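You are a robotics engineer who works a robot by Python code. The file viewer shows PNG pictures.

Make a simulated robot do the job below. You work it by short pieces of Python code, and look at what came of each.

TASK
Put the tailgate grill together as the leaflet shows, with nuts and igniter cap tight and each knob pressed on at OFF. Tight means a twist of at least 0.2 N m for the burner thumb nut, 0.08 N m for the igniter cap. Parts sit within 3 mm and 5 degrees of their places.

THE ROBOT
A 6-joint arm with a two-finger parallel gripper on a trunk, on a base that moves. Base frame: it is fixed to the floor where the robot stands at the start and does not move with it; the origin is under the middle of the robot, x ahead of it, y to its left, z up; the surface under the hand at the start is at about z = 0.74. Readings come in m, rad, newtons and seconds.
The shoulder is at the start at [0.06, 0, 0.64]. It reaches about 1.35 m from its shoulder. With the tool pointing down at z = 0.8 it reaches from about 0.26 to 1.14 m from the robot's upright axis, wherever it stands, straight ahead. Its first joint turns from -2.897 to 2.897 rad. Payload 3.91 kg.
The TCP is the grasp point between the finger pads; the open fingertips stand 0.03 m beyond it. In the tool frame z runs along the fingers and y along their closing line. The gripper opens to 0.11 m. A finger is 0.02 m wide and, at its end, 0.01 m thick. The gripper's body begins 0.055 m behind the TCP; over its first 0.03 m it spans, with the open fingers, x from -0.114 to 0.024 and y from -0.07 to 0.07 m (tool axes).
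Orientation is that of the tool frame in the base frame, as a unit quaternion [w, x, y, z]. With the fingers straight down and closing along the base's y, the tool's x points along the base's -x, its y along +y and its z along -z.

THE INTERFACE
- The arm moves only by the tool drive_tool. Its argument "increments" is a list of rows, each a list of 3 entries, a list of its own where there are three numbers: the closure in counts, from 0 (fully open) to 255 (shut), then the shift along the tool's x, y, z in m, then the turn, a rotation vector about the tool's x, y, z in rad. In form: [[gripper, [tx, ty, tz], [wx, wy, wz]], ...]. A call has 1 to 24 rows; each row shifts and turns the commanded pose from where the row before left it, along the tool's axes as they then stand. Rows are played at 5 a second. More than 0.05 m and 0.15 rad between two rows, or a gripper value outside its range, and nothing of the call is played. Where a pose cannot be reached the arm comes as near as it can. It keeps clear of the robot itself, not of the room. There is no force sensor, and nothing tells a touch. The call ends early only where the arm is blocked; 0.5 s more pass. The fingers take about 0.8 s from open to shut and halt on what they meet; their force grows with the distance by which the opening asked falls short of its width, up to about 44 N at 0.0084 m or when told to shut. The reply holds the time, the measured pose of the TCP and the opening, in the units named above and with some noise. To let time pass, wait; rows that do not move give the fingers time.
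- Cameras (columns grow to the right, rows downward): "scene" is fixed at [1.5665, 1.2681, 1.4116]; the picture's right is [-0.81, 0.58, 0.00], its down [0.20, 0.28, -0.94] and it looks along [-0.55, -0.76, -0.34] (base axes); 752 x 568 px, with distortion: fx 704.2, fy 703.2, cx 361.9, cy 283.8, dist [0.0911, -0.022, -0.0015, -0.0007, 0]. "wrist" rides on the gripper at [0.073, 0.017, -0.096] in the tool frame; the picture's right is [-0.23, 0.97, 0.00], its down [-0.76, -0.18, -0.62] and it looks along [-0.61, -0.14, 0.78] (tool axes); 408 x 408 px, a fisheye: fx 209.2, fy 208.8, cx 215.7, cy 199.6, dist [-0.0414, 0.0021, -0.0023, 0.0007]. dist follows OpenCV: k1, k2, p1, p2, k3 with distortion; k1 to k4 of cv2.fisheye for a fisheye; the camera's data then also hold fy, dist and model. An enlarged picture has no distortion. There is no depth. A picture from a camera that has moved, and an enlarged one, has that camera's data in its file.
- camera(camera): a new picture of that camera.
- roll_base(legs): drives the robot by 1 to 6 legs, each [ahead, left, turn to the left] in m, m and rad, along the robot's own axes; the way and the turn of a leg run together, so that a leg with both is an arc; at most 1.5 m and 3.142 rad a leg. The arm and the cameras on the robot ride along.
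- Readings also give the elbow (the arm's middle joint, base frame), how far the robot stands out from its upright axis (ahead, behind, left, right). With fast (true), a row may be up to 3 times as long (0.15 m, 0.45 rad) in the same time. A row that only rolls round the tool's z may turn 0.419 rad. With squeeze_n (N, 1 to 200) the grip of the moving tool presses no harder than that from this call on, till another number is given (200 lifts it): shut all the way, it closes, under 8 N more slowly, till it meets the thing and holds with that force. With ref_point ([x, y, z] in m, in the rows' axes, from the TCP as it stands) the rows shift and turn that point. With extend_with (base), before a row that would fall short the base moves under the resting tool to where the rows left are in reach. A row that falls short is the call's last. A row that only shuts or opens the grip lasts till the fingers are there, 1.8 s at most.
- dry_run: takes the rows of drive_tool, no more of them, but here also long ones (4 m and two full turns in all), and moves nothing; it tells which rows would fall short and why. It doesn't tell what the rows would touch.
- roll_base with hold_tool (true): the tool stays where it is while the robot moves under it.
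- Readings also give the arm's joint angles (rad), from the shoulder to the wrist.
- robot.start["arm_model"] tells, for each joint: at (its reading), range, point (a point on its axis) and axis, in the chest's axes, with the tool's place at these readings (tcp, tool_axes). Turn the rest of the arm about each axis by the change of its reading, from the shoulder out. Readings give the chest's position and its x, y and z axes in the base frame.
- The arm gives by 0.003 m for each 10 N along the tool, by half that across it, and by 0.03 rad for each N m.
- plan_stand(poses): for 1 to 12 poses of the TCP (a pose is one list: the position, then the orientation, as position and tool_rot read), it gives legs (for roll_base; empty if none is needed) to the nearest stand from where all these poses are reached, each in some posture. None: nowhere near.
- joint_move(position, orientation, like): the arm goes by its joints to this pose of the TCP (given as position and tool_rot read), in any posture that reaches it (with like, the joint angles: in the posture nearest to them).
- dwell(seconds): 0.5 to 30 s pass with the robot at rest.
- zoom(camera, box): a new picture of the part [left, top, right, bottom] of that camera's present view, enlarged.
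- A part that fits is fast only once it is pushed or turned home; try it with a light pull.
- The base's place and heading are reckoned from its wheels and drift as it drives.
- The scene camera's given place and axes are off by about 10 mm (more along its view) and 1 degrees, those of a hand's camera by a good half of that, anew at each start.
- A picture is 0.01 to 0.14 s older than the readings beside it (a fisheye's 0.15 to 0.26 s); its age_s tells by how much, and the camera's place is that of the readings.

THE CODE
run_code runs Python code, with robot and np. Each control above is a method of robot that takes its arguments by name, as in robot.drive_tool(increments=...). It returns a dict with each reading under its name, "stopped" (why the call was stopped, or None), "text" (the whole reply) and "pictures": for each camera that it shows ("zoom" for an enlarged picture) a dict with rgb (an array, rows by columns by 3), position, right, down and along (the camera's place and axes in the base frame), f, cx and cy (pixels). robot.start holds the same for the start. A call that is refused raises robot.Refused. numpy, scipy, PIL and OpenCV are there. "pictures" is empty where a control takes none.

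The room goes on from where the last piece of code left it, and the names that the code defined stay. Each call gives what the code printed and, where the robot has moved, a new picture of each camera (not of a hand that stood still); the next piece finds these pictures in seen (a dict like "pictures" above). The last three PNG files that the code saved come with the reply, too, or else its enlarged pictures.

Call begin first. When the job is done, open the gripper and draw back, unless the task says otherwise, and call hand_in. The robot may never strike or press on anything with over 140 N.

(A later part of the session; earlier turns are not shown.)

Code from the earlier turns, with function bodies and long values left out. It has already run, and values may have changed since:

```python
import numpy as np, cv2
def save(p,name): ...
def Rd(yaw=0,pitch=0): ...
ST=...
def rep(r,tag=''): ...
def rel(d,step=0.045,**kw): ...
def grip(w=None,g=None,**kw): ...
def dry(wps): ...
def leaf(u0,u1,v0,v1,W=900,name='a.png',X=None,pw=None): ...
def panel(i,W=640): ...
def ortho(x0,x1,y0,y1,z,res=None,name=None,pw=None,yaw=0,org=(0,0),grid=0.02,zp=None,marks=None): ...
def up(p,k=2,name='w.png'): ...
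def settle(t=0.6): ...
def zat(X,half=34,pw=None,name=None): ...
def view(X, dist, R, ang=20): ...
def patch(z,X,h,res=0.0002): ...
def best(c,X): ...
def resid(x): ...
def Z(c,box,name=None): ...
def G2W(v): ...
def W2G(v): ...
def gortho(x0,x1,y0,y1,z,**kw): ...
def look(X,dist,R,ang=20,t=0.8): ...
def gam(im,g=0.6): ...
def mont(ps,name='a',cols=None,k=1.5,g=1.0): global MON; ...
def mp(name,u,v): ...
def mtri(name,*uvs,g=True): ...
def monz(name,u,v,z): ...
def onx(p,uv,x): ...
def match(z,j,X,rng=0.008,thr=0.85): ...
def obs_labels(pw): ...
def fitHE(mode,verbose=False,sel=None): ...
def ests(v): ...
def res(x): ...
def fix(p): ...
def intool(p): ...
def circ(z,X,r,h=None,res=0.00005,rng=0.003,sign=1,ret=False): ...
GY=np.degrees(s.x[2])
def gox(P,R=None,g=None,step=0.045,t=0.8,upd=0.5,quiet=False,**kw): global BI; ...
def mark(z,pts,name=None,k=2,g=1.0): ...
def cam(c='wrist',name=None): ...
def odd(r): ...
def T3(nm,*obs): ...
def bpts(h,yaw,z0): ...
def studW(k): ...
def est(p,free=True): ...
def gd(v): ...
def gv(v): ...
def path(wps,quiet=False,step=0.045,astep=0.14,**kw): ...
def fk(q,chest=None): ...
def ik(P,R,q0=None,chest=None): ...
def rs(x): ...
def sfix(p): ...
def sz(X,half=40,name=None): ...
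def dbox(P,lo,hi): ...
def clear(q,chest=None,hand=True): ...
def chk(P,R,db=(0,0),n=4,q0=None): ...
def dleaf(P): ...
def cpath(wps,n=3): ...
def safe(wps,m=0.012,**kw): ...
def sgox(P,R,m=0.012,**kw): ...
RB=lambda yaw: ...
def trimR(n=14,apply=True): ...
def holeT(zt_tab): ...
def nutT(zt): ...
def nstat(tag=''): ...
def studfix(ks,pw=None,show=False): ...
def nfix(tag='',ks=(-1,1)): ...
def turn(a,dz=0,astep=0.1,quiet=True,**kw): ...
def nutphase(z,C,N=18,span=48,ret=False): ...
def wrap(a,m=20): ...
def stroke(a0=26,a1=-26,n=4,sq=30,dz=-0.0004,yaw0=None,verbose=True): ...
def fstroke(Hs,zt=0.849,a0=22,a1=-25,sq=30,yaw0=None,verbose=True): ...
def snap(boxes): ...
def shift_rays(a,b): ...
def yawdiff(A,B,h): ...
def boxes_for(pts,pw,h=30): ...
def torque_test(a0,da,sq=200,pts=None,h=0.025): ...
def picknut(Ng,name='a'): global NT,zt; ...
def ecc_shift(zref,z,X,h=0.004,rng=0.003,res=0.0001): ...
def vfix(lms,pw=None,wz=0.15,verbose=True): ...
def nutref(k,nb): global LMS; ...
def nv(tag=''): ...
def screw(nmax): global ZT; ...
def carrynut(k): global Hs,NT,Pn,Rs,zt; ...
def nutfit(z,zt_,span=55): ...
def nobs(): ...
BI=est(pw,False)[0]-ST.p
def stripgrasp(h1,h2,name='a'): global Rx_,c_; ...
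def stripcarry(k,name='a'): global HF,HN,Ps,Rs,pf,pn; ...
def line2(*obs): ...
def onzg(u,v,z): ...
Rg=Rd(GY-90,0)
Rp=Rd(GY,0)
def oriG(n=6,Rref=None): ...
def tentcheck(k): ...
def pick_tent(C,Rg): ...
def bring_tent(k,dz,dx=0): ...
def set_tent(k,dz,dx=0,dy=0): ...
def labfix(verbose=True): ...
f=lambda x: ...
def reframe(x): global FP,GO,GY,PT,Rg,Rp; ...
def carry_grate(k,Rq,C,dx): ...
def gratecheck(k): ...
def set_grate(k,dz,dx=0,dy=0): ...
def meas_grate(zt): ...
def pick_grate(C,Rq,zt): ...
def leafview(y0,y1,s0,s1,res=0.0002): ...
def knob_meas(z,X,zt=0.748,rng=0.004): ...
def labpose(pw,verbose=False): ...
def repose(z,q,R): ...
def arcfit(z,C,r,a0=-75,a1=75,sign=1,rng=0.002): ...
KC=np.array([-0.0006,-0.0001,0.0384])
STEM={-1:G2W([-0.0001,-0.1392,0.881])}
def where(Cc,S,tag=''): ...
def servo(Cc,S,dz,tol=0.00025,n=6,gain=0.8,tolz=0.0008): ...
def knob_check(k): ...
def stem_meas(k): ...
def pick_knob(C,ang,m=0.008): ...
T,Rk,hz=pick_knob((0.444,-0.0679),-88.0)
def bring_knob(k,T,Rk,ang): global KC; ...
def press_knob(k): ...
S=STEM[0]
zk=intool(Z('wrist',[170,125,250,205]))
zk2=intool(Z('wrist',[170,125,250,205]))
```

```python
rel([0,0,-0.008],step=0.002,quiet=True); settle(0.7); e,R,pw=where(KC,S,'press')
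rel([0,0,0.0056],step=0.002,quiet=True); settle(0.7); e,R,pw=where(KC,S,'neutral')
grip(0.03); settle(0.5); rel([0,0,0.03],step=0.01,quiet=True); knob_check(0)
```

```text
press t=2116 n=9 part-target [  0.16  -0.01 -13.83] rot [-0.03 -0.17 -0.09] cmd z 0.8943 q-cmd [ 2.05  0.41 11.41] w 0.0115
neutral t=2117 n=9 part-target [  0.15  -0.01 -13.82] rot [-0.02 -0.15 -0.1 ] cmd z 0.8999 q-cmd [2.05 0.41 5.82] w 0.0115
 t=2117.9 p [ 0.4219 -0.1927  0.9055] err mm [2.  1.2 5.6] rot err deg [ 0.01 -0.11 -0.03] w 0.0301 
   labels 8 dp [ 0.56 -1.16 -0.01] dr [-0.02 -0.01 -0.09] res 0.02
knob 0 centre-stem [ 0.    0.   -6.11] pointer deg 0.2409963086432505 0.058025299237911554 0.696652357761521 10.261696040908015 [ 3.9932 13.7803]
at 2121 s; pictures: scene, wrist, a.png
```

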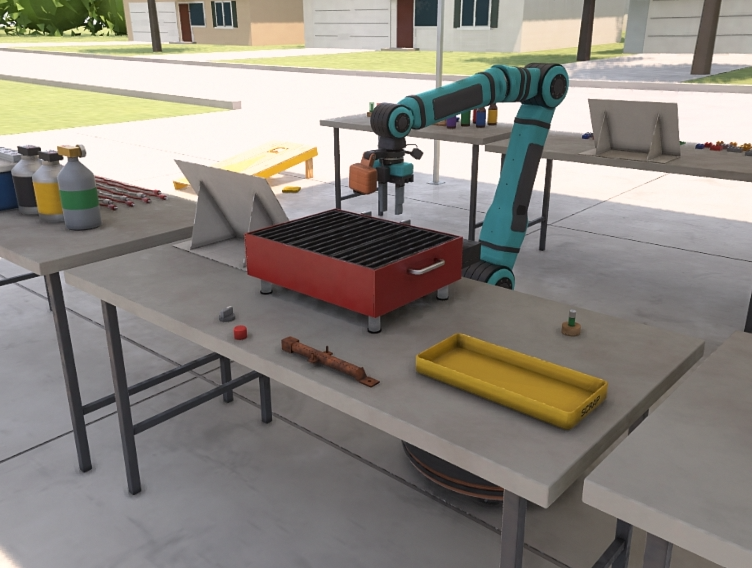

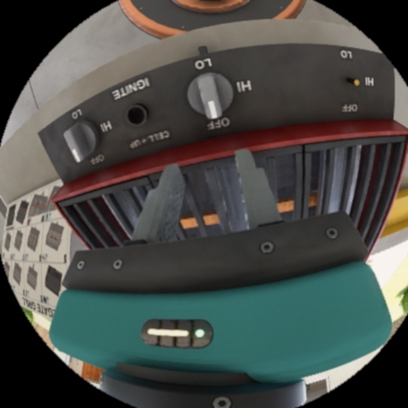

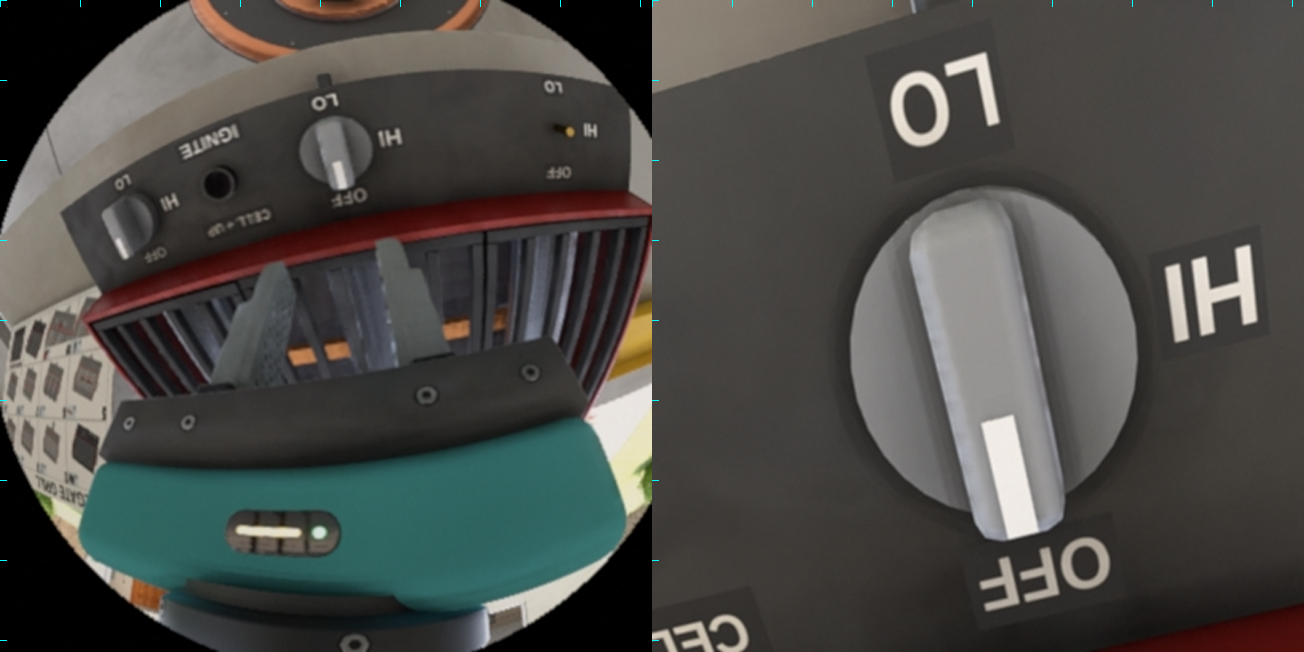

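```python
safe([(G2W([0.1,-0.05,1.0])-BI,Rp),(G2W([0.40,-0.1,0.99])-BI,Rg)])
T,Rk,hz=pick_knob((0.5110,-0.1228),-167.5,m=0.012)
```

```text
clearance [(0.116, 'upper/table'), (0.123, 'body/box'), (0.126, 'neck/box')] q [ 0.01  0.24  0.    1.44 -0.    1.47  1.34]
 t=2124.7 p [ 0.8355 -0.2023  0.9923] err mm [1.7 2.3 8.4] rot err deg [ 0.18 -0.14  0.3 ] w 0.0401 
[ 0.    0.49  0.    1.46 -0.    1.19  2.7 ] e0.000 [(0.021, 'body/box'), (0.057, 'upper/panel'), (0.07, 'upper/table')]
clearance [(0.072, 'upper/panel'), (0.079, 'upper/table'), (0.117, 'body/box')] q [ 0.    0.44  0.    1.2  -0.    1.5   2.7 ]
 t=2127.4 p [ 0.9492 -0.1998  0.9613] err mm [2.1 2.5 7.4] rot err deg [ 0.   -0.    0.27] w 0.0304 
clearance [(0.021, 'body/box'), (0.065, 'upper/panel'), (0.074, 'upper/table')] q [-0.    0.46  0.    1.4  -0.    1.29  2.7 ]
t=2130 G [ 0.5122 -0.1213  0.8398] err mm (G) [1.2 1.5 0.6] rot [ 0.12 -0.11  0.39] w 0.0304
t=2132 G [ 0.512  -0.1215  0.8098] err mm (G) [1.  1.3 0.6] rot [ 0.03 -0.01  0.37] w 0.0304
rot offset [ 0.0867 -0.0392  0.3787] sd [0.053  0.0385 0.0101]
t=2133 G [ 0.5112 -0.1239  0.8038] err mm (G) [ 0.2 -1.1 -0.4] rot [ 0.12  0.09 -0.1 ] w 0.0304
knob at [ 0.5112 -0.1241  0.748 ] -167.43375803584712 -168.92931917036438 0.25378372507961355 11.156685489453215 [ 3.8634 13.6806]
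t=2135 G [ 0.5109 -0.1244  0.7889] err mm (G) [-0.4 -0.3 -0.3] rot [ 0.14  0.09 -0.22] w 0.0304
t=2137 G [ 0.512  -0.1242  0.7809] err mm (G) [ 0.7 -0.1  1.7] rot [ 0.11  0.11 -0.19] w 0.0304
 t=2137.1 p [ 0.95   -0.2017  0.7807] err mm [3.2 2.7 7.8] rot err deg [ 0.17  0.27 -0.16] w 0.0111 
grasp at 0.0111 [ 0.5102 -0.124   0.7806]
t=2140 G [ 0.5113 -0.1223  0.8303] err mm (G) [0.1 1.8 1.1] rot [ 0.18  0.18 -0.18] w 0.0111
at 2140 s; pictures: scene, wrist, s.png, a.png
```

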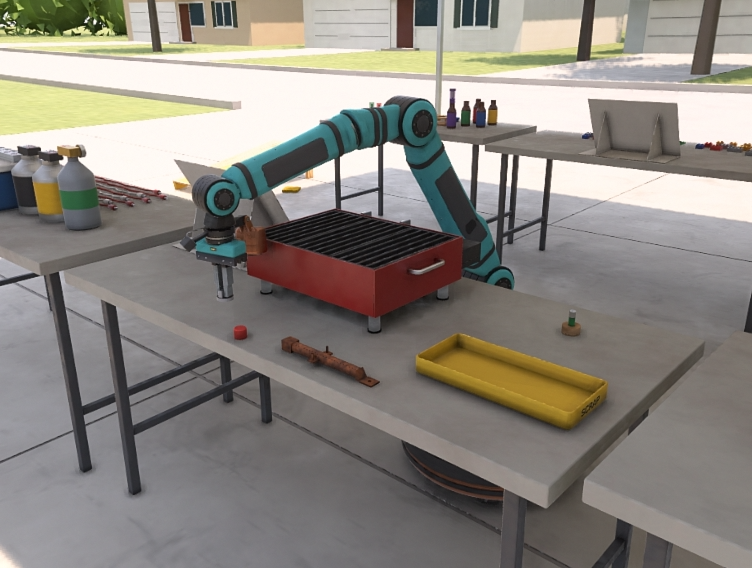

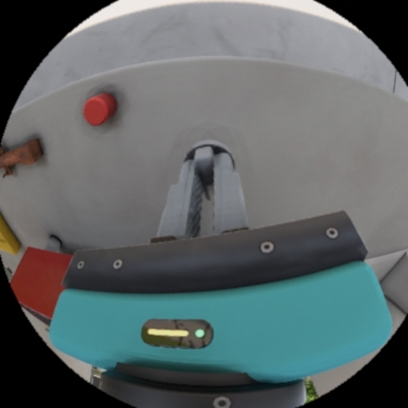

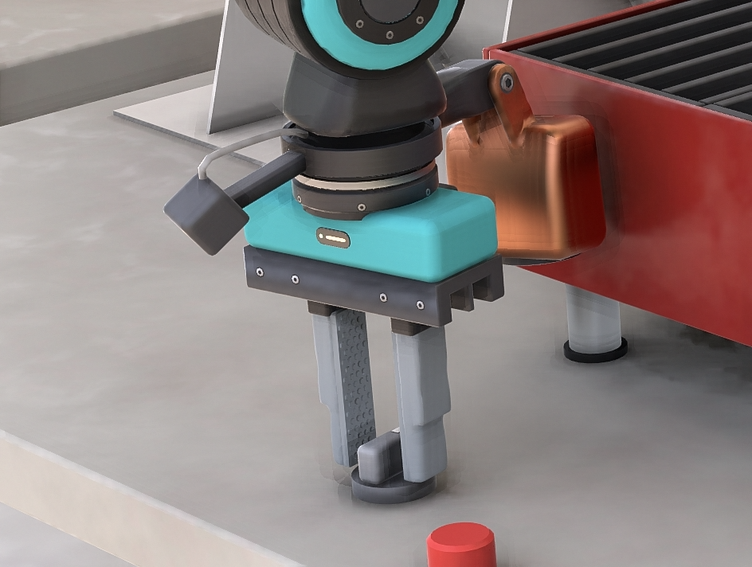

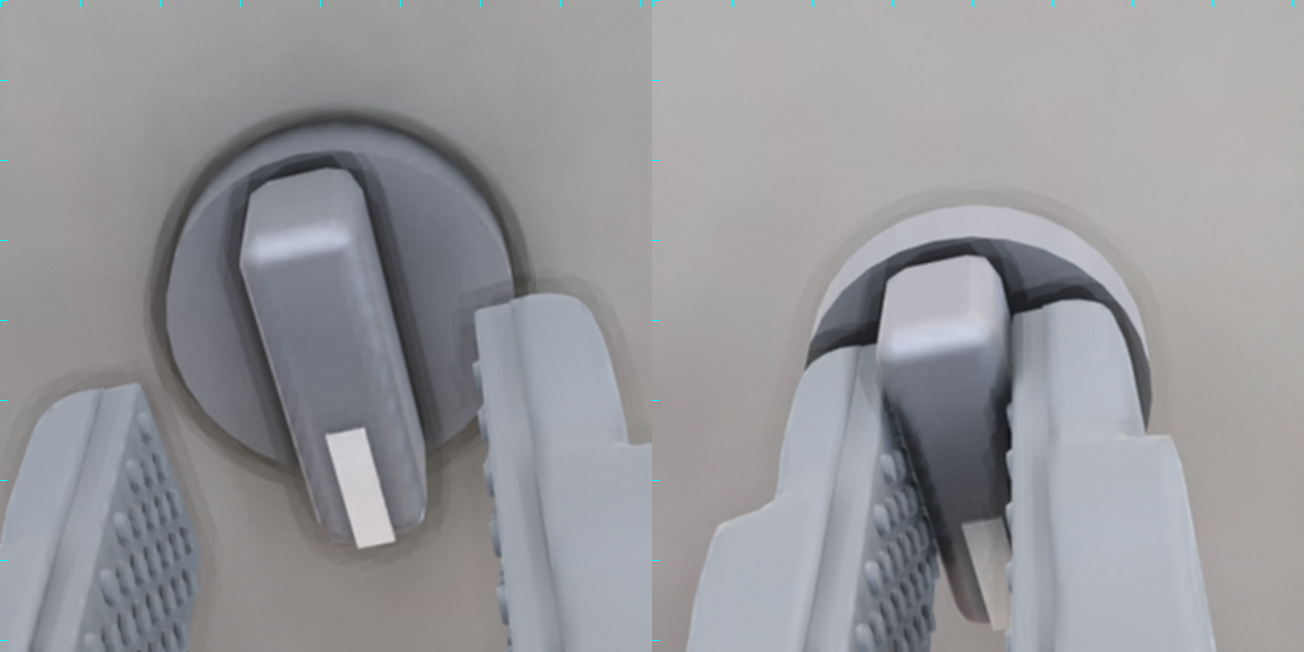

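```python
k=1; S=STEM[k]; Tg=W2G(T)
safe([(G2W([Tg[0],Tg[1],0.99])-BI,Rk),(G2W([0.25,0.0,1.0])-BI,Rd(GY-85,0)),(G2W([0.03,0.14*k,0.99])-BI,Rp)],m=0.012,step=0.035)
pw=sgox(S+[0,0,0.075],Rp); trimR(1)
zk=intool(Z('wrist',[170,125,250,205]))
for zb in (0.0394,0.0404,0.0414): print(arcfit(zk,[0,0,zb],0.019))
KC=arcfit(zk,[0,0,0.0404],0.019)[0]
save(mark(zk,[KC+[0.019*np.cos(a),0.019*np.sin(a),dz] for a in np.linspace(0,2*np.pi,36) for dz in (0,-0.008)],None,2),'a.png')
pw=gox(S-Rp@KC+[0,0,0.015],Rp,step=0.01); pw=gox(S-Rp@KC+[0,0,0.005],None,step=0.005)
print(servo(KC,S,0.002))
```

```text
clearance [(0.024, 'body/box'), (0.066, 'upper/panel'), (0.075, 'upper/table')] q [-0.44 -0.42  0.    2.09  0.    1.48  0.22]
 t=2146.5 p [ 0.4229 -0.0495  0.9906] err mm [3.8 3.8 6.9] rot err deg [ 0.35 -0.08 -0.14] w 0.0111 
clearance [(0.111, 'body/box'), (0.119, 'neck/box'), (0.145, 'body/panel')] q [-0.45 -0.47  0.    2.18  0.    1.44  0.23]
t=2148 G [0.0015 0.1411 0.9558] err mm (G) [ 2.1  1.  -0.2] rot [ 0.19 -0.22 -0.16] w 0.0111
rot offset [ 0.2329 -0.1715 -0.1564] sd [0. 0. 0.]
(array([-0.0004,  0.0001,  0.0394]), np.float64(0.030070940323716558), array([-0.2211,  0.0827, 18.8821]))
(array([-0.0007, -0.0001,  0.0404]), np.float64(0.022377391085261905), array([-0.74  , -0.0695, 19.0184]))
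(array([-0.0011, -0.0002,  0.0414]), np.float64(0.03682034735087367), array([-1.2548, -0.2125, 19.1518]))
t=2150 G [-0.0005  0.1414  0.9368] err mm (G) [0.8 1.3 0.4] rot [-0.17  0.33 -0.2 ] w 0.0111
t=2152 G [-0.0009  0.1408  0.9276] err mm (G) [0.4 0.6 1.2] rot [-0.18  0.34 -0.21] w 0.0111
 t=2152 n=9 part-target [-0.58 -0.3   5.32] rot [-0.16  0.32 -0.21] cmd z 0.9200 q-cmd [3.73 3.3  6.73] w 0.0111
 t=2154 n=9 part-target [ 0.2  -0.03  2.65] rot [-0.16  0.3  -0.2 ] cmd z 0.9173 q-cmd [4.03 3.33 6.71] w 0.0111
True
at 2154 s; pictures: scene, wrist, a.png
```

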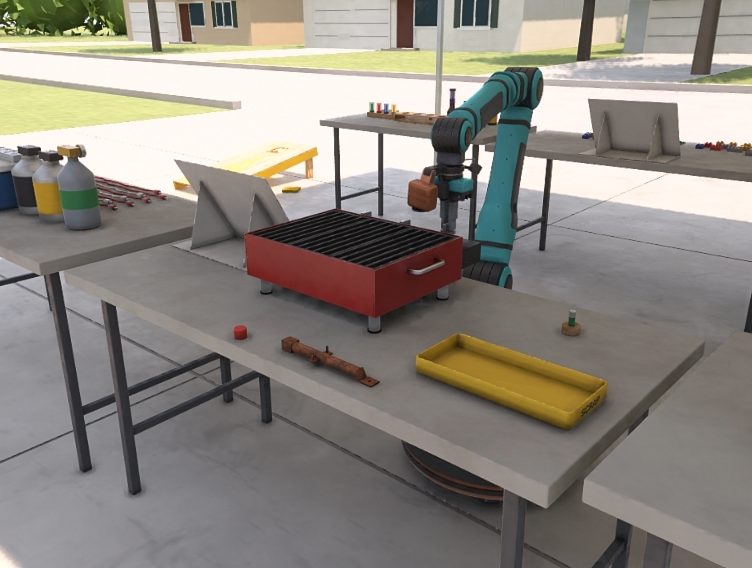

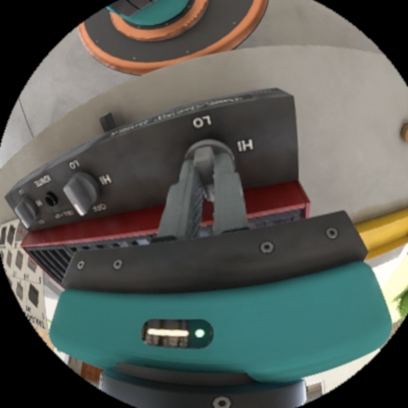

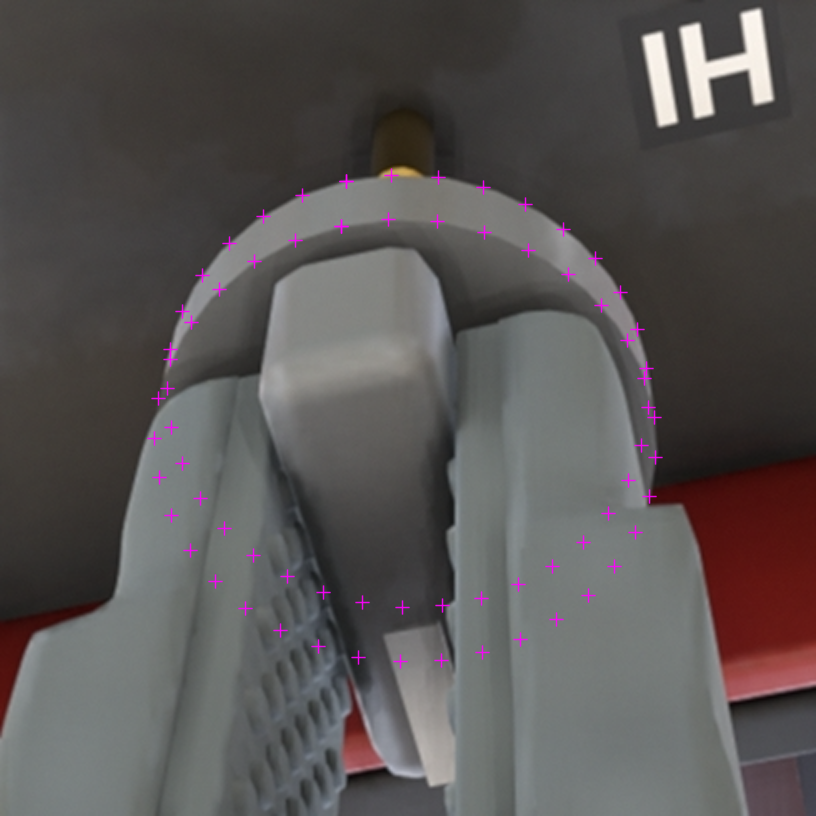

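```python
settle(0.5)
S=STEM[1]; print(KC,W2G(S),W2G(ST.p),ST.g)
e,R,pw=where(KC,S); up(pw,2,'w.png')
```

```text
[-0.0007 -0.0001  0.0404] [-0.0006  0.1401  0.881 ] [-0.0049  0.1369  0.9173] 255
 t=2154 n=9 part-target [ 0.2  -0.03  2.67] rot [-0.16  0.3  -0.2 ] cmd z 0.9173 q-cmd [4.03 3.34 6.73] w 0.0111
at 2154 s; pictures: scene, wrist, w.png
```

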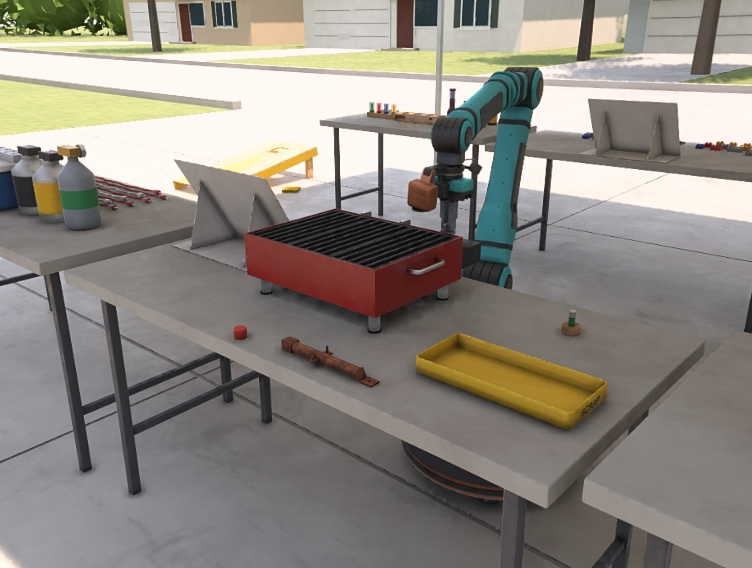

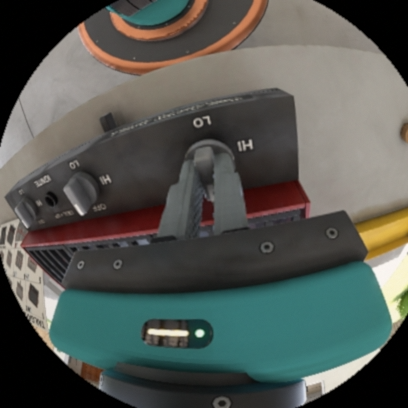

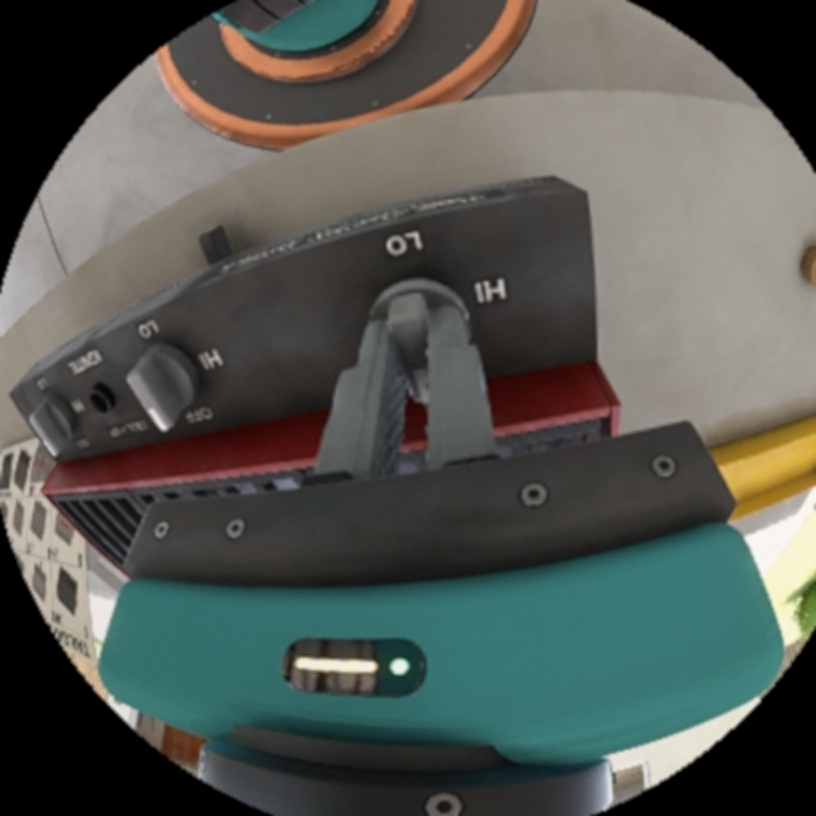

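```python
print(press_knob(1))
```

```text
t=2154 n=9 part-target [ 0.2  -0.03  2.67] rot [-0.16  0.3  -0.2 ] cmd z 0.9173 q-cmd [4.03 3.34 6.73] w 0.0111
 t=2156 n=9 part-target [0.54 0.13 0.6 ] rot [-0.15  0.33 -0.22] cmd z 0.9153 q-cmd [4.39 3.48 6.66] w 0.0111
 t=2157 n=9 part-target [-0.2  -0.03 -1.27] rot [-0.15  0.32 -0.21] cmd z 0.9133 q-cmd [3.64 3.33 6.8 ] w 0.0111
 t=2158 n=9 part-target [-0.07  0.07 -3.49] rot [-0.15  0.14 -0.22] cmd z 0.9113 q-cmd [3.65 3.42 6.57] w 0.0111
 t=2160 n=8 part-target [ 0.04  0.33 -5.31] rot [-0.18  0.23 -0.21] cmd z 0.9093 q-cmd [3.82 3.71 6.76] w 0.0111
 t=2161 n=8 part-target [-0.08  0.07 -7.18] rot [-0.17  0.15 -0.21] cmd z 0.9073 q-cmd [3.65 3.44 6.88] w 0.0111
 t=2162 n=7 part-target [-0.11  0.12 -9.34] rot [-0.14  0.2  -0.2 ] cmd z 0.9053 q-cmd [3.66 3.48 6.72] w 0.0111
 t=2163 n=7 part-target [  0.05   0.38 -11.  ] rot [-0.16  0.24 -0.21] cmd z 0.9033 q-cmd [3.84 3.75 7.06] w 0.0111
 t=2165 n=6 part-target [ -0.04   0.08 -13.75] rot [-0.12  0.29 -0.19] cmd z 0.9013 q-cmd [3.78 3.41 6.31] w 0.0111
 t=2166 n=6 part-target [  0.1    0.35 -14.55] rot [-0.18  0.26 -0.2 ] cmd z 0.8993 q-cmd [3.9  3.72 7.52] w 0.0111
 t=2168 n=6 part-target [  0.16   0.04 -15.08] rot [-0.08 -0.18 -0.21] cmd z 0.8973 q-cmd [3.65 3.35 8.98] w 0.0111
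 t=2169 n=6 part-target [  0.15   0.03 -15.05] rot [-0.08 -0.19 -0.22] cmd z 0.8953 q-cmd [ 3.64  3.34 11.01] w 0.0111
 t=2170 n=6 part-target [  0.17   0.03 -15.1 ] rot [-0.06 -0.19 -0.22] cmd z 0.8933 q-cmd [ 3.65  3.33 12.95] w 0.0111
 t=2171 n=6 part-target [  0.13   0.04 -15.09] rot [-0.1  -0.18 -0.22] cmd z 0.8913 q-cmd [ 3.63  3.36 14.97] w 0.0111
pressed, lag 8.2
pull t=2173 n=6 part-target [  0.33  -0.01 -14.22] rot [-0.06 -0.13 -0.22] cmd z 0.9015 q-cmd [3.86 3.29 5.7 ] w 0.0111
moved under pull 0.87 mm
False
at 2173 s; pictures: scene, wrist, 5773_zoom.png, 5774_zoom.png, 5775_zoom.png
```

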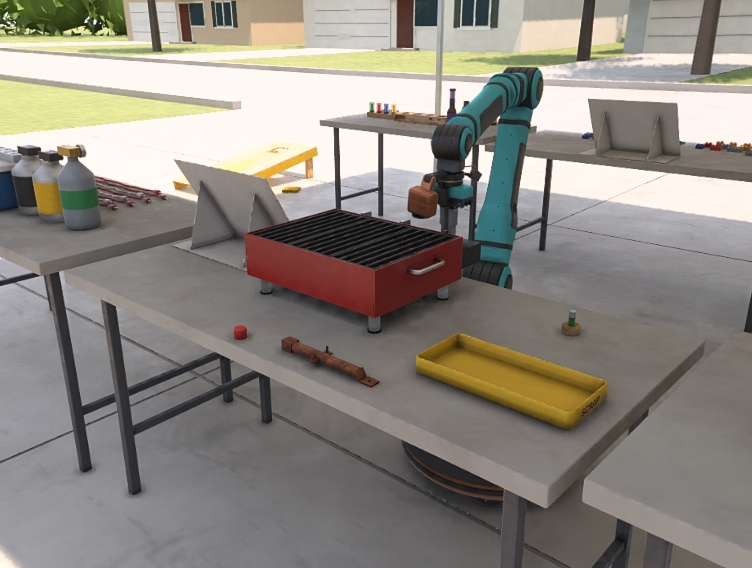

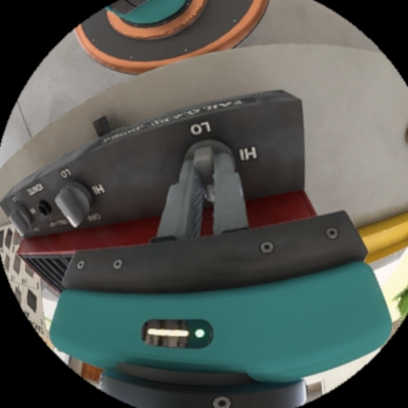

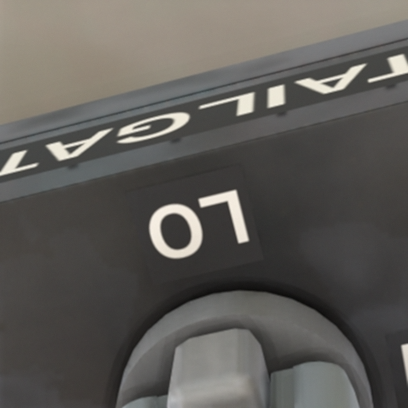

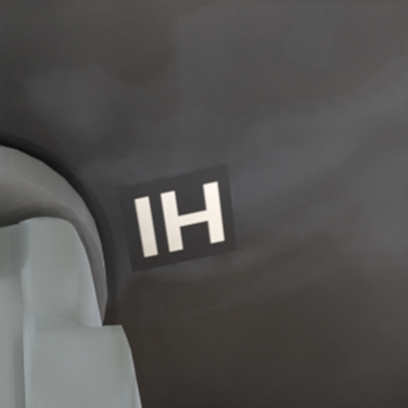

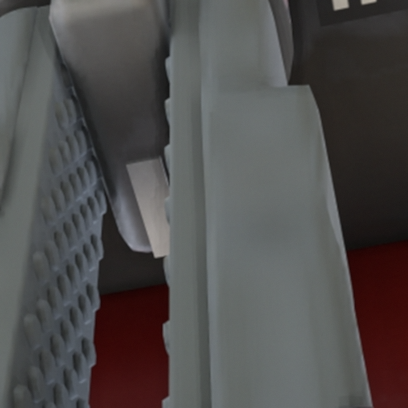

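```python
S=STEM[1]
for i in range(2):
    rel([0,0,0.0008],step=0.001,quiet=True); settle(0.7); e,R,pw=where(KC,S,'pull')
rel([0,0,-0.008],step=0.002,quiet=True); settle(0.7); e,R,pw=where(KC,S,'press')
rel([0,0,0.0078],step=0.002,quiet=True); settle(0.7); e,R,pw=where(KC,S,'pull')
zk=intool(Z('wrist',[170,125,250,205])); print(arcfit(zk,[0,0,0.0404],0.019),KC); up(pw,2,'w.png')
```

```text
pull t=2174 n=6 part-target [  0.38   0.01 -14.28] rot [-0.09 -0.11 -0.24] cmd z 0.9023 q-cmd [3.92 3.32 4.84] w 0.0111
pull t=2175 n=6 part-target [  0.38   0.01 -14.28] rot [-0.09 -0.11 -0.24] cmd z 0.9031 q-cmd [3.92 3.32 4.04] w 0.0111
press t=2177 n=6 part-target [  0.36   0.   -14.31] rot [-0.12 -0.11 -0.23] cmd z 0.8951 q-cmd [ 3.9   3.34 12.01] w 0.0111
pull t=2179 n=7 part-target [ -0.01   0.21 -11.08] rot [-0.16  0.26 -0.21] cmd z 0.9029 q-cmd [3.79 3.57 7.43] w 0.0111
(array([-0.0007, -0.    ,  0.0404]), np.float64(0.020853729873716517), array([-0.7115, -0.0458, 18.993 ])) [-0.0007 -0.0001  0.0404]
at 2179 s; pictures: scene, wrist, w.png
```

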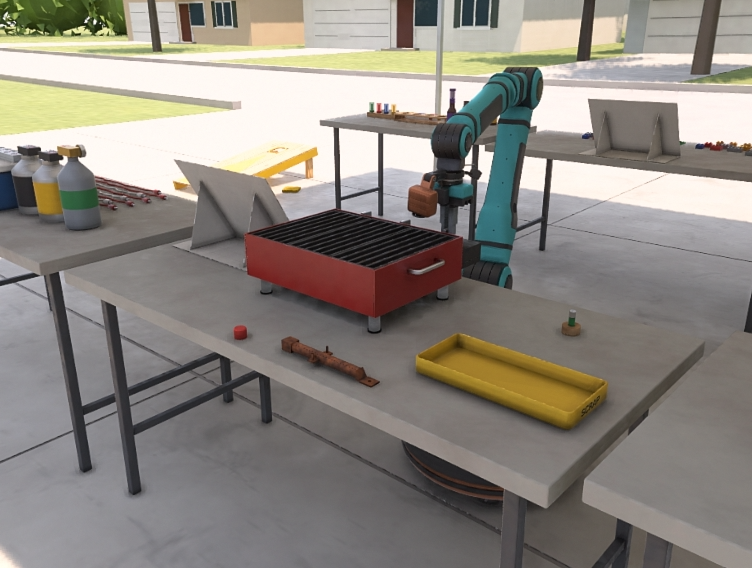

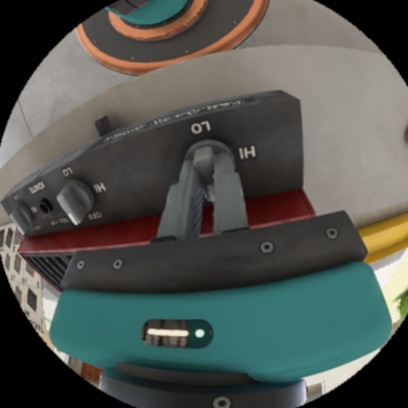

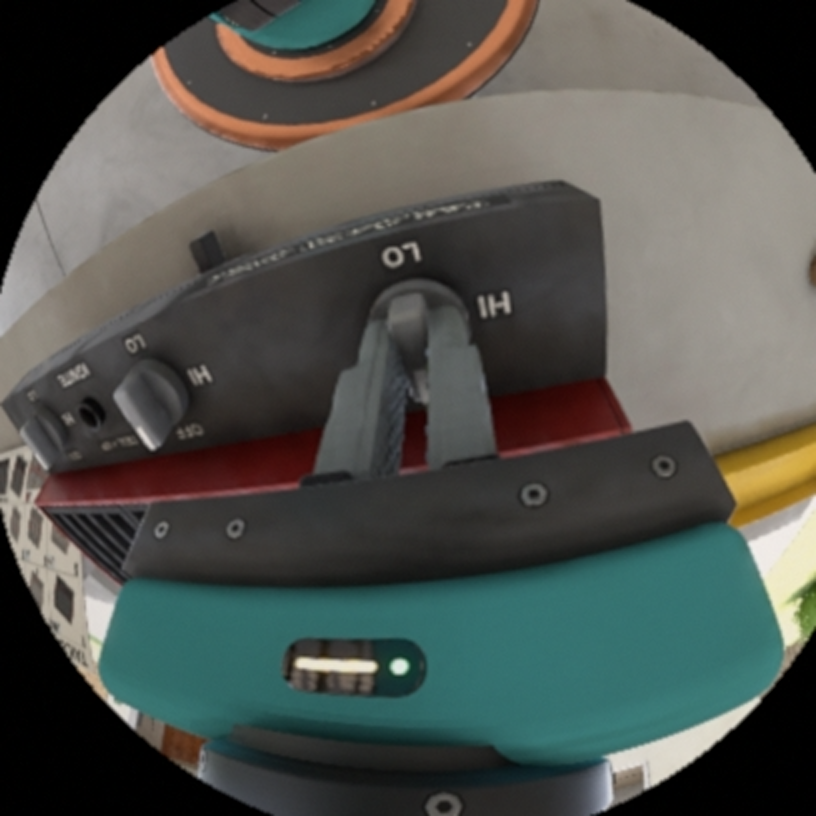

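```python
def rz():
    q,R=est(cam(),False); return q[2]
for i in range(10):
    rel([0,0,-0.001],step=0.0005,quiet=True); settle(0.7); e,R,pw=where(KC,S,'in ')
    q=S+e-R@KC
    if q[2]-ST.p[2]>0.0068+0.006: break
while True:
    q=S+e-R@KC; lag=q[2]-ST.p[2]-0.0068
    if lag<0.0004: break
    rel([0,0,min(lag,0.002)],step=0.0005,quiet=True); settle(0.7); e,R,pw=where(KC,S,'out')
up(pw,2,'w.png')
```

```text
in  t=2180 n=6 part-target [  0.05   0.36 -12.27] rot [-0.18  0.28 -0.19] cmd z 0.9019 q-cmd [3.87 3.74 7.25] w 0.0111
in  t=2181 n=6 part-target [ -0.09   0.16 -13.01] rot [-0.13  0.16 -0.19] cmd z 0.9009 q-cmd [3.64 3.5  7.5 ] w 0.0111
in  t=2182 n=6 part-target [  0.05   0.33 -13.79] rot [-0.18  0.23 -0.2 ] cmd z 0.8999 q-cmd [3.83 3.71 7.73] w 0.0111
in  t=2184 n=6 part-target [  0.2    0.46 -14.79] rot [-0.21  0.27 -0.19] cmd z 0.8989 q-cmd [4.01 3.85 7.73] w 0.0111
in  t=2185 n=6 part-target [  0.14   0.42 -16.09] rot [-0.19  0.26 -0.21] cmd z 0.8979 q-cmd [3.94 3.8  7.43] w 0.0111
in  t=2186 n=6 part-target [ -0.04   0.31 -16.17] rot [-0.1   0.12 -0.19] cmd z 0.8969 q-cmd [3.67 3.63 8.34] w 0.0111
in  t=2188 n=6 part-target [ -0.02   0.35 -16.22] rot [-0.16  0.14 -0.21] cmd z 0.8959 q-cmd [3.7  3.71 9.3 ] w 0.0111
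in  t=2189 n=6 part-target [ -0.02   0.32 -16.21] rot [-0.06 -0.02 -0.2 ] cmd z 0.8949 q-cmd [ 3.59  3.61 10.31] w 0.0111
in  t=2190 n=6 part-target [ -0.03   0.33 -16.16] rot [-0.1   0.01 -0.21] cmd z 0.8939 q-cmd [ 3.59  3.65 11.36] w 0.0111
in  t=2191 n=6 part-target [ -0.04   0.35 -16.18] rot [-0.1   0.01 -0.2 ] cmd z 0.8929 q-cmd [ 3.59  3.68 12.34] w 0.0111
out t=2193 n=6 part-target [ -0.03   0.37 -16.15] rot [-0.11  0.09 -0.2 ] cmd z 0.8949 q-cmd [ 3.65  3.7  10.36] w 0.0111
out t=2194 n=6 part-target [ -0.01   0.28 -16.36] rot [-0.13  0.14 -0.2 ] cmd z 0.8969 q-cmd [3.7  3.62 8.16] w 0.0111
out t=2196 n=6 part-target [ -0.02   0.29 -16.2 ] rot [-0.19  0.26 -0.21] cmd z 0.8982 q-cmd [3.79 3.68 6.96] w 0.0111
at 2196 s; pictures: scene, wrist, w.png
```

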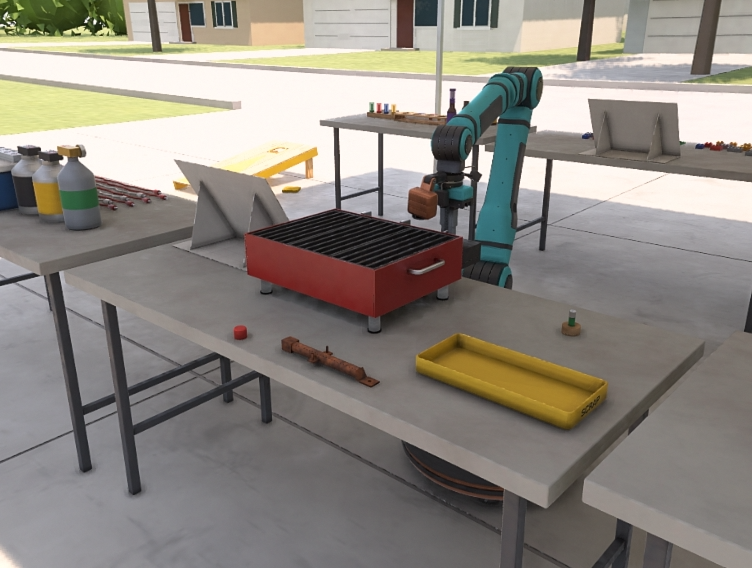

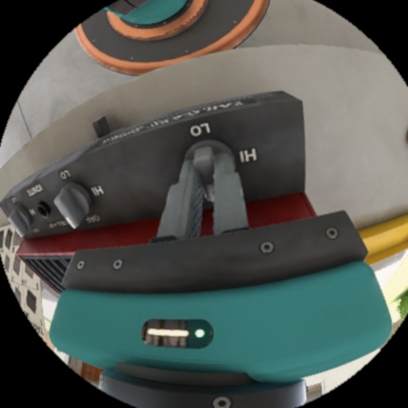

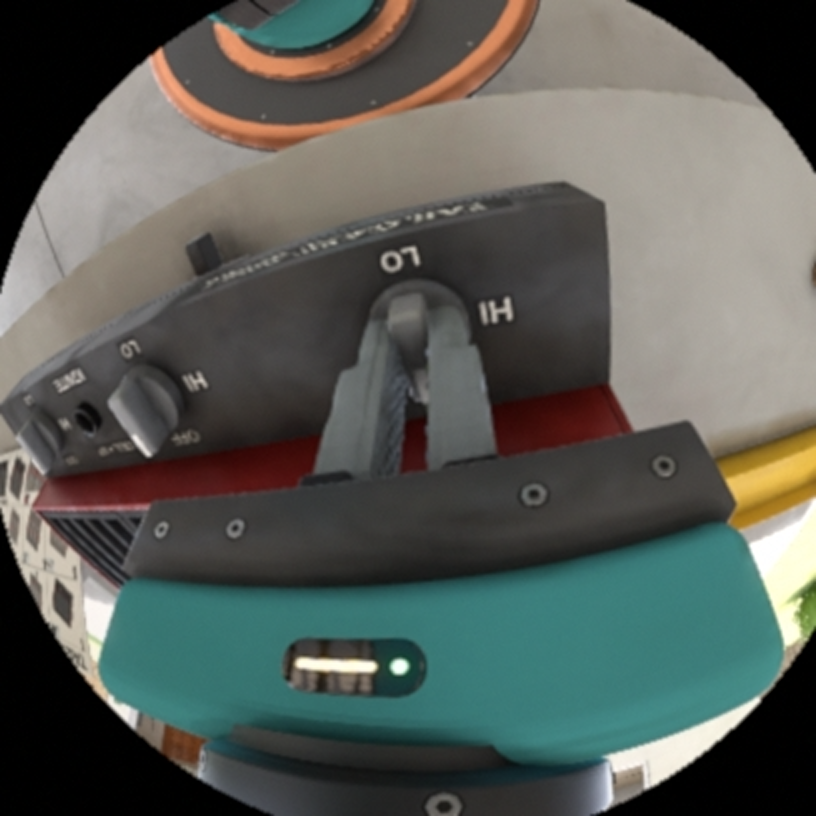

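```python
for i in range(5):
    rel([0,0,0.001],step=0.0005,quiet=True); settle(0.7); e,R,pw=where(KC,S,'up ')
    q=S+e-R@KC; lag=q[2]-ST.p[2]-0.0068
    if lag<-0.0012: print('held'); break
else:
    print('loose'); rel([0,0,0.022],step=0.002,quiet=True); settle(1.5); e,R,pw=where(KC,S,'off')
    zk=intool(Z('wrist',[170,125,250,205])); print(arcfit(zk,[0,0,0.0404],0.019),KC)
up(pw,2,'w.png')
```

```text
up  t=2197 n=6 part-target [  0.19   0.47 -15.07] rot [-0.19  0.26 -0.2 ] cmd z 0.8992 q-cmd [3.99 3.85 7.09] w 0.0111
up  t=2198 n=6 part-target [ -0.08   0.23 -14.08] rot [-0.12  0.15 -0.2 ] cmd z 0.9002 q-cmd [3.65 3.56 7.08] w 0.0111
up  t=2199 n=6 part-target [  0.08   0.37 -13.19] rot [-0.21  0.25 -0.21] cmd z 0.9012 q-cmd [3.87 3.77 6.96] w 0.0111
up  t=2201 n=6 part-target [ -0.15   0.13 -12.11] rot [-0.14  0.14 -0.19] cmd z 0.9022 q-cmd [3.57 3.47 7.04] w 0.0111
up  t=2202 n=6 part-target [  0.04   0.33 -11.19] rot [-0.19  0.24 -0.21] cmd z 0.9032 q-cmd [3.83 3.72 6.97] w 0.0111
loose
off t=2206 n=9 part-target [-0.35  0.9  10.75] rot [-0.13  0.27 -0.21] cmd z 0.9252 q-cmd [3.46 4.24 6.91] w 0.0111
(array([-0.0007, -0.0001,  0.0404]), np.float64(0.024067872928985184), array([-0.7456, -0.0624, 19.0045])) [-0.0007 -0.0001  0.0404]
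at 2206 s; pictures: scene, wrist, w.png
```

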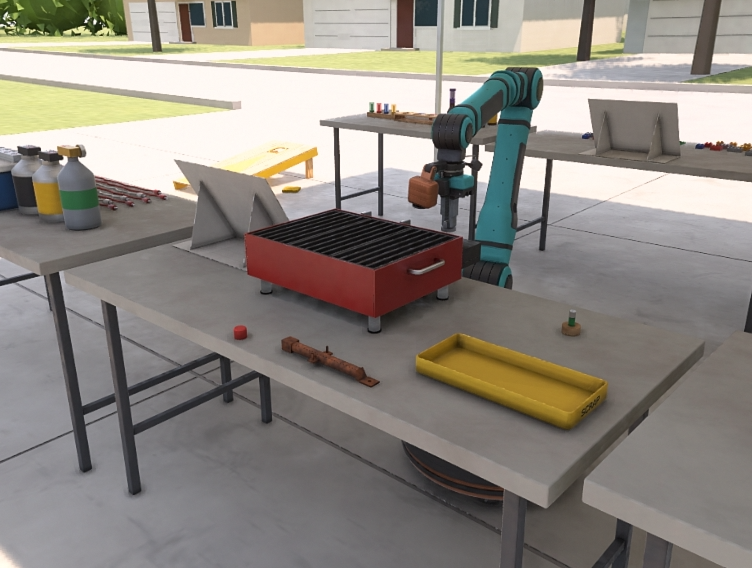

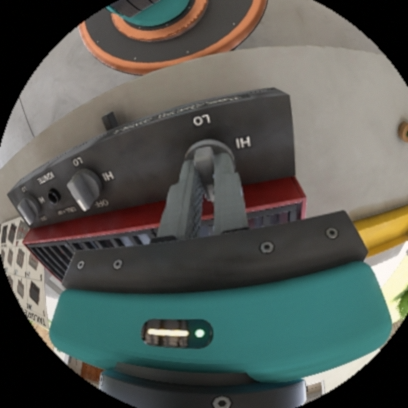

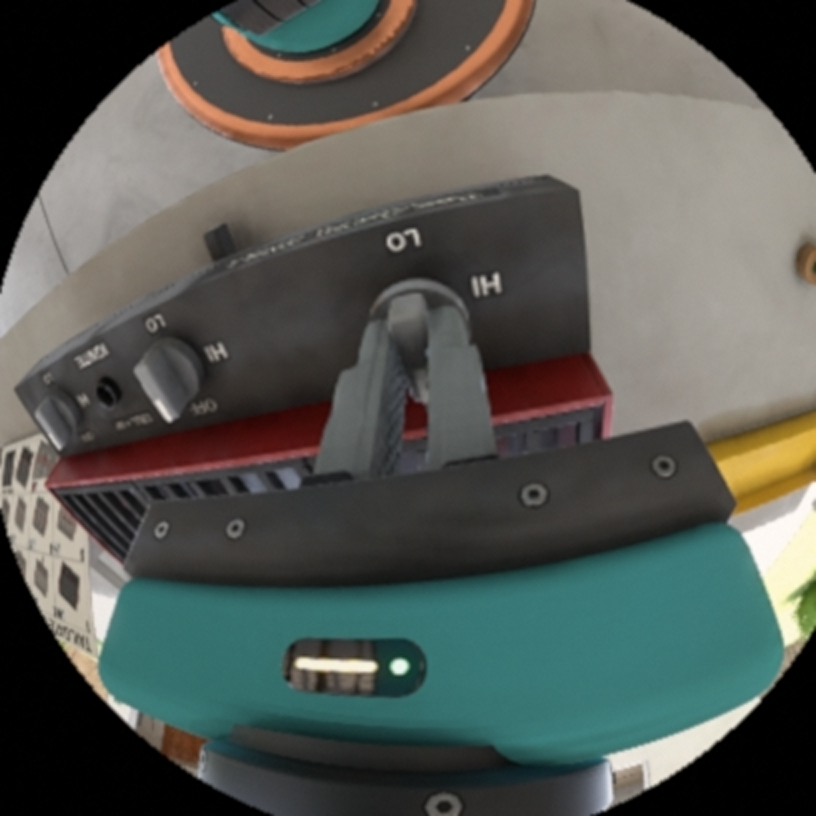

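```python
print(servo(KC,S,0.002))
e0,_,_=where(KC,S); c0=ST.p[2]
for i in range(14):
    rel([0,0,-0.002],step=0.001,quiet=True); settle(0.6); e,R,pw=where(KC,S,'in ')
    lag=(e[2]-e0[2])-(ST.p[2]-c0)
    if lag>0.0025 and e[2]>-0.012: print('caught early'); break
    if lag>0.006: break
for i in range(6):
    lag=(e[2]-e0[2])-(ST.p[2]-c0)
    if lag<0.0004: break
    rel([0,0,min(lag,0.002)],step=0.0005,quiet=True); settle(0.7); e,R,pw=where(KC,S,'out')
up(pw,2,'w.png')
```

```text
t=2206 n=9 part-target [-0.35  0.9  10.75] rot [-0.13  0.27 -0.21] cmd z 0.9252 q-cmd [3.46 4.24 6.91] w 0.0111
 t=2208 n=9 part-target [-0.48 -0.65  4.32] rot [-0.14  0.26 -0.21] cmd z 0.9182 q-cmd [3.05 3.42 7.48] w 0.0111
 t=2209 n=9 part-target [0.86 0.08 1.99] rot [-0.14  0.29 -0.21] cmd z 0.9164 q-cmd [4.03 3.62 7.01] w 0.0111
 t=2210 n=9 part-target [ 0.19 -0.06  2.14] rot [-0.14  0.29 -0.22] cmd z 0.9164 q-cmd [4.04 3.55 7.15] w 0.0111
True
 t=2210 n=9 part-target [ 0.19 -0.06  2.15] rot [-0.14  0.29 -0.22] cmd z 0.9164 q-cmd [4.04 3.55 7.15] w 0.0111
in  t=2211 n=9 part-target [-0.68 -0.23  0.21] rot [-0.13  0.25 -0.2 ] cmd z 0.9144 q-cmd [3.14 3.37 7.21] w 0.0111
in  t=2213 n=9 part-target [-0.24  0.12 -1.28] rot [-0.17  0.17 -0.21] cmd z 0.9124 q-cmd [3.53 3.75 7.72] w 0.0111
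in  t=2214 n=9 part-target [ 0.03  0.37 -3.13] rot [-0.22  0.2  -0.22] cmd z 0.9104 q-cmd [3.82 4.03 7.88] w 0.0111
in  t=2215 n=8 part-target [-0.17  0.05 -5.3 ] rot [-0.11  0.06 -0.21] cmd z 0.9084 q-cmd [3.52 3.63 7.71] w 0.0111
in  t=2216 n=8 part-target [-0.    0.31 -7.32] rot [-0.19  0.19 -0.21] cmd z 0.9064 q-cmd [3.78 3.95 7.69] w 0.0111
in  t=2218 n=7 part-target [-0.19  0.1  -8.86] rot [-0.09  0.15 -0.19] cmd z 0.9044 q-cmd [3.56 3.67 8.15] w 0.0111
in  t=2219 n=6 part-target [ -0.19   0.09 -11.2 ] rot [-0.07  0.07 -0.19] cmd z 0.9024 q-cmd [3.5  3.65 7.81] w 0.0111
in  t=2220 n=6 part-target [ -0.2    0.07 -13.33] rot [-0.08  0.06 -0.18] cmd z 0.9004 q-cmd [3.49 3.64 7.68] w 0.0111
in  t=2222 n=6 part-target [ -0.07   0.32 -15.44] rot [-0.11  0.19 -0.19] cmd z 0.8984 q-cmd [3.71 3.9  7.57] w 0.0111
in  t=2222 n=6 part-target [ -0.03   0.11 -15.53] rot [-0.05 -0.03 -0.19] cmd z 0.8964 q-cmd [3.6  3.65 9.47] w 0.0111
in  t=2224 n=6 part-target [ -0.01   0.1  -15.57] rot [-0.04 -0.03 -0.19] cmd z 0.8944 q-cmd [ 3.61  3.64 11.44] w 0.0111
in  t=2225 n=6 part-target [ -0.02   0.1  -15.59] rot [-0.04 -0.05 -0.19] cmd z 0.8924 q-cmd [ 3.59  3.64 13.41] w 0.0111
out t=2226 n=6 part-target [ -0.02   0.1  -15.59] rot [-0.05 -0.04 -0.19] cmd z 0.8944 q-cmd [ 3.6   3.64 11.41] w 0.0111
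out t=2228 n=6 part-target [ -0.02   0.1  -15.57] rot [-0.04 -0.02 -0.2 ] cmd z 0.8964 q-cmd [3.62 3.64 9.44] w 0.0111
out t=2230 n=6 part-target [  0.28   0.   -14.23] rot [-0.04 -0.03 -0.19] cmd z 0.8984 q-cmd [3.91 3.54 8.77] w 0.0111
out t=2231 n=6 part-target [  0.29   0.   -14.2 ] rot [-0.03 -0.02 -0.19] cmd z 0.9000 q-cmd [3.93 3.53 7.18] w 0.0111
at 2231 s; pictures: scene, wrist, w.png
```

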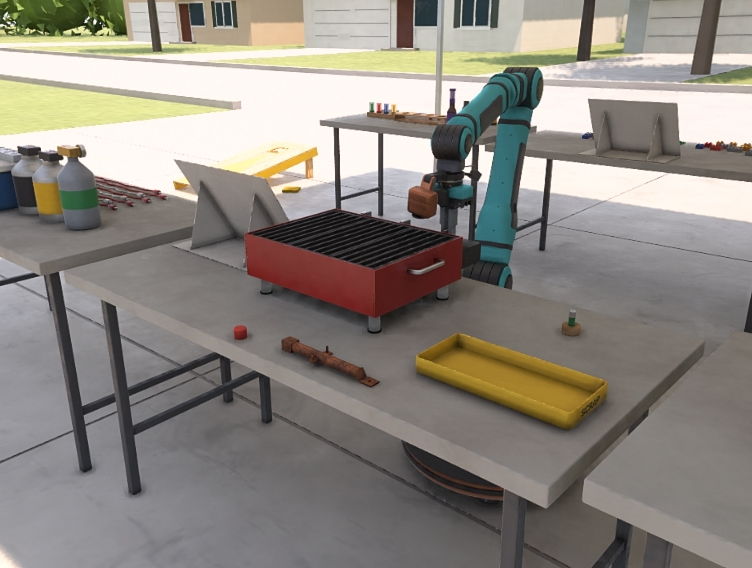

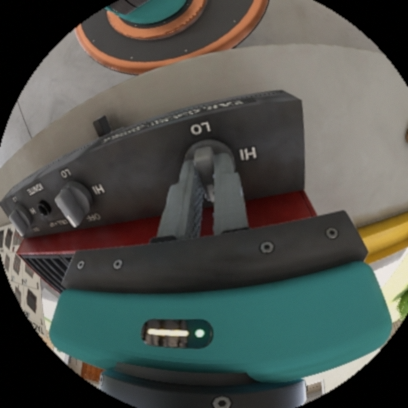

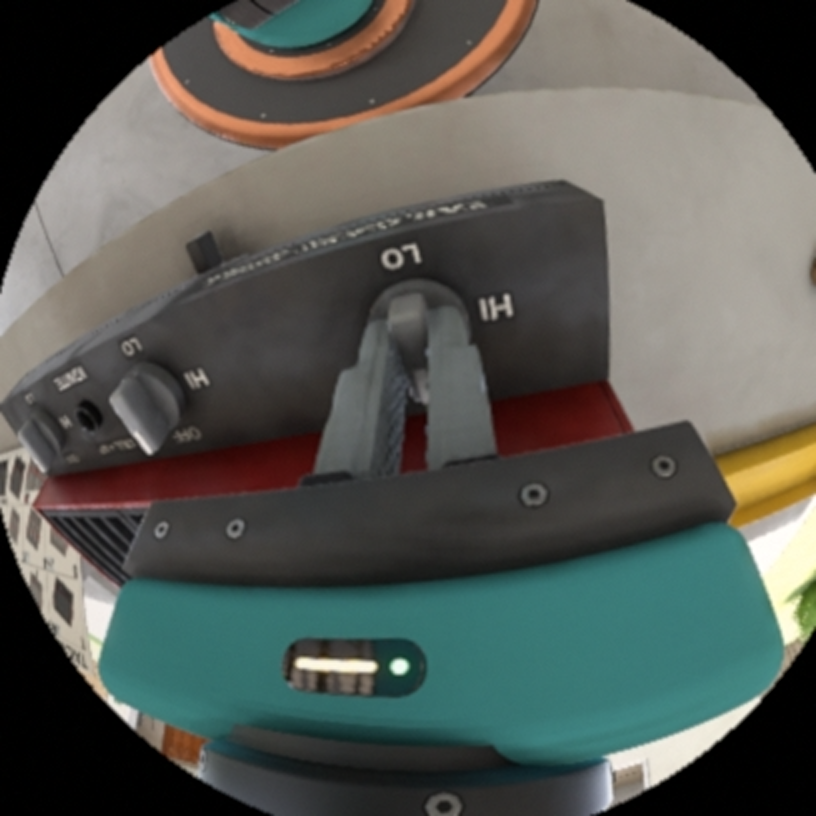

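```python
zh=e[2]
rel([0,0,0.0011],step=0.0003,quiet=True); settle(0.7); e,R,pw=where(KC,S,'pull'); print('moved %.2f'%((e[2]-zh)*1e3))
assert e[2]-zh<0.0003
rel([0,0,-0.0016],step=0.0005,quiet=True); settle(0.6); e,R,pw=where(KC,S,'neutral')
grip(0.03); settle(0.6); rel([0,0,0.03],step=0.01,quiet=True); knob_check(1)
```

```text
pull t=2233 n=6 part-target [  0.27  -0.01 -14.22] rot [-0.03 -0.01 -0.18] cmd z 0.9011 q-cmd [3.91 3.52 6.07] w 0.0111
moved -0.01
neutral t=2234 n=6 part-target [  0.29   0.   -14.21] rot [-0.03 -0.01 -0.19] cmd z 0.8995 q-cmd [3.93 3.54 7.67] w 0.0111
 t=2234.9 p [ 0.3895 -0.056   0.906 ] err mm [1.8 5.4 6.5] rot err deg [-0.01  0.11 -0.14] w 0.0302 
   labels 7 dp [ 0.23 -0.2  -0.05] dr [-0.   -0.01 -0.02] res 0.05
knob 1 centre-stem [-0.08  0.12 -5.99] pointer deg -0.04988345489621082 -0.32405243039632303 0.6981204443178545 10.286701568211114 [ 3.9705 13.7275]
at 2238 s; pictures: scene, wrist, a.png
```

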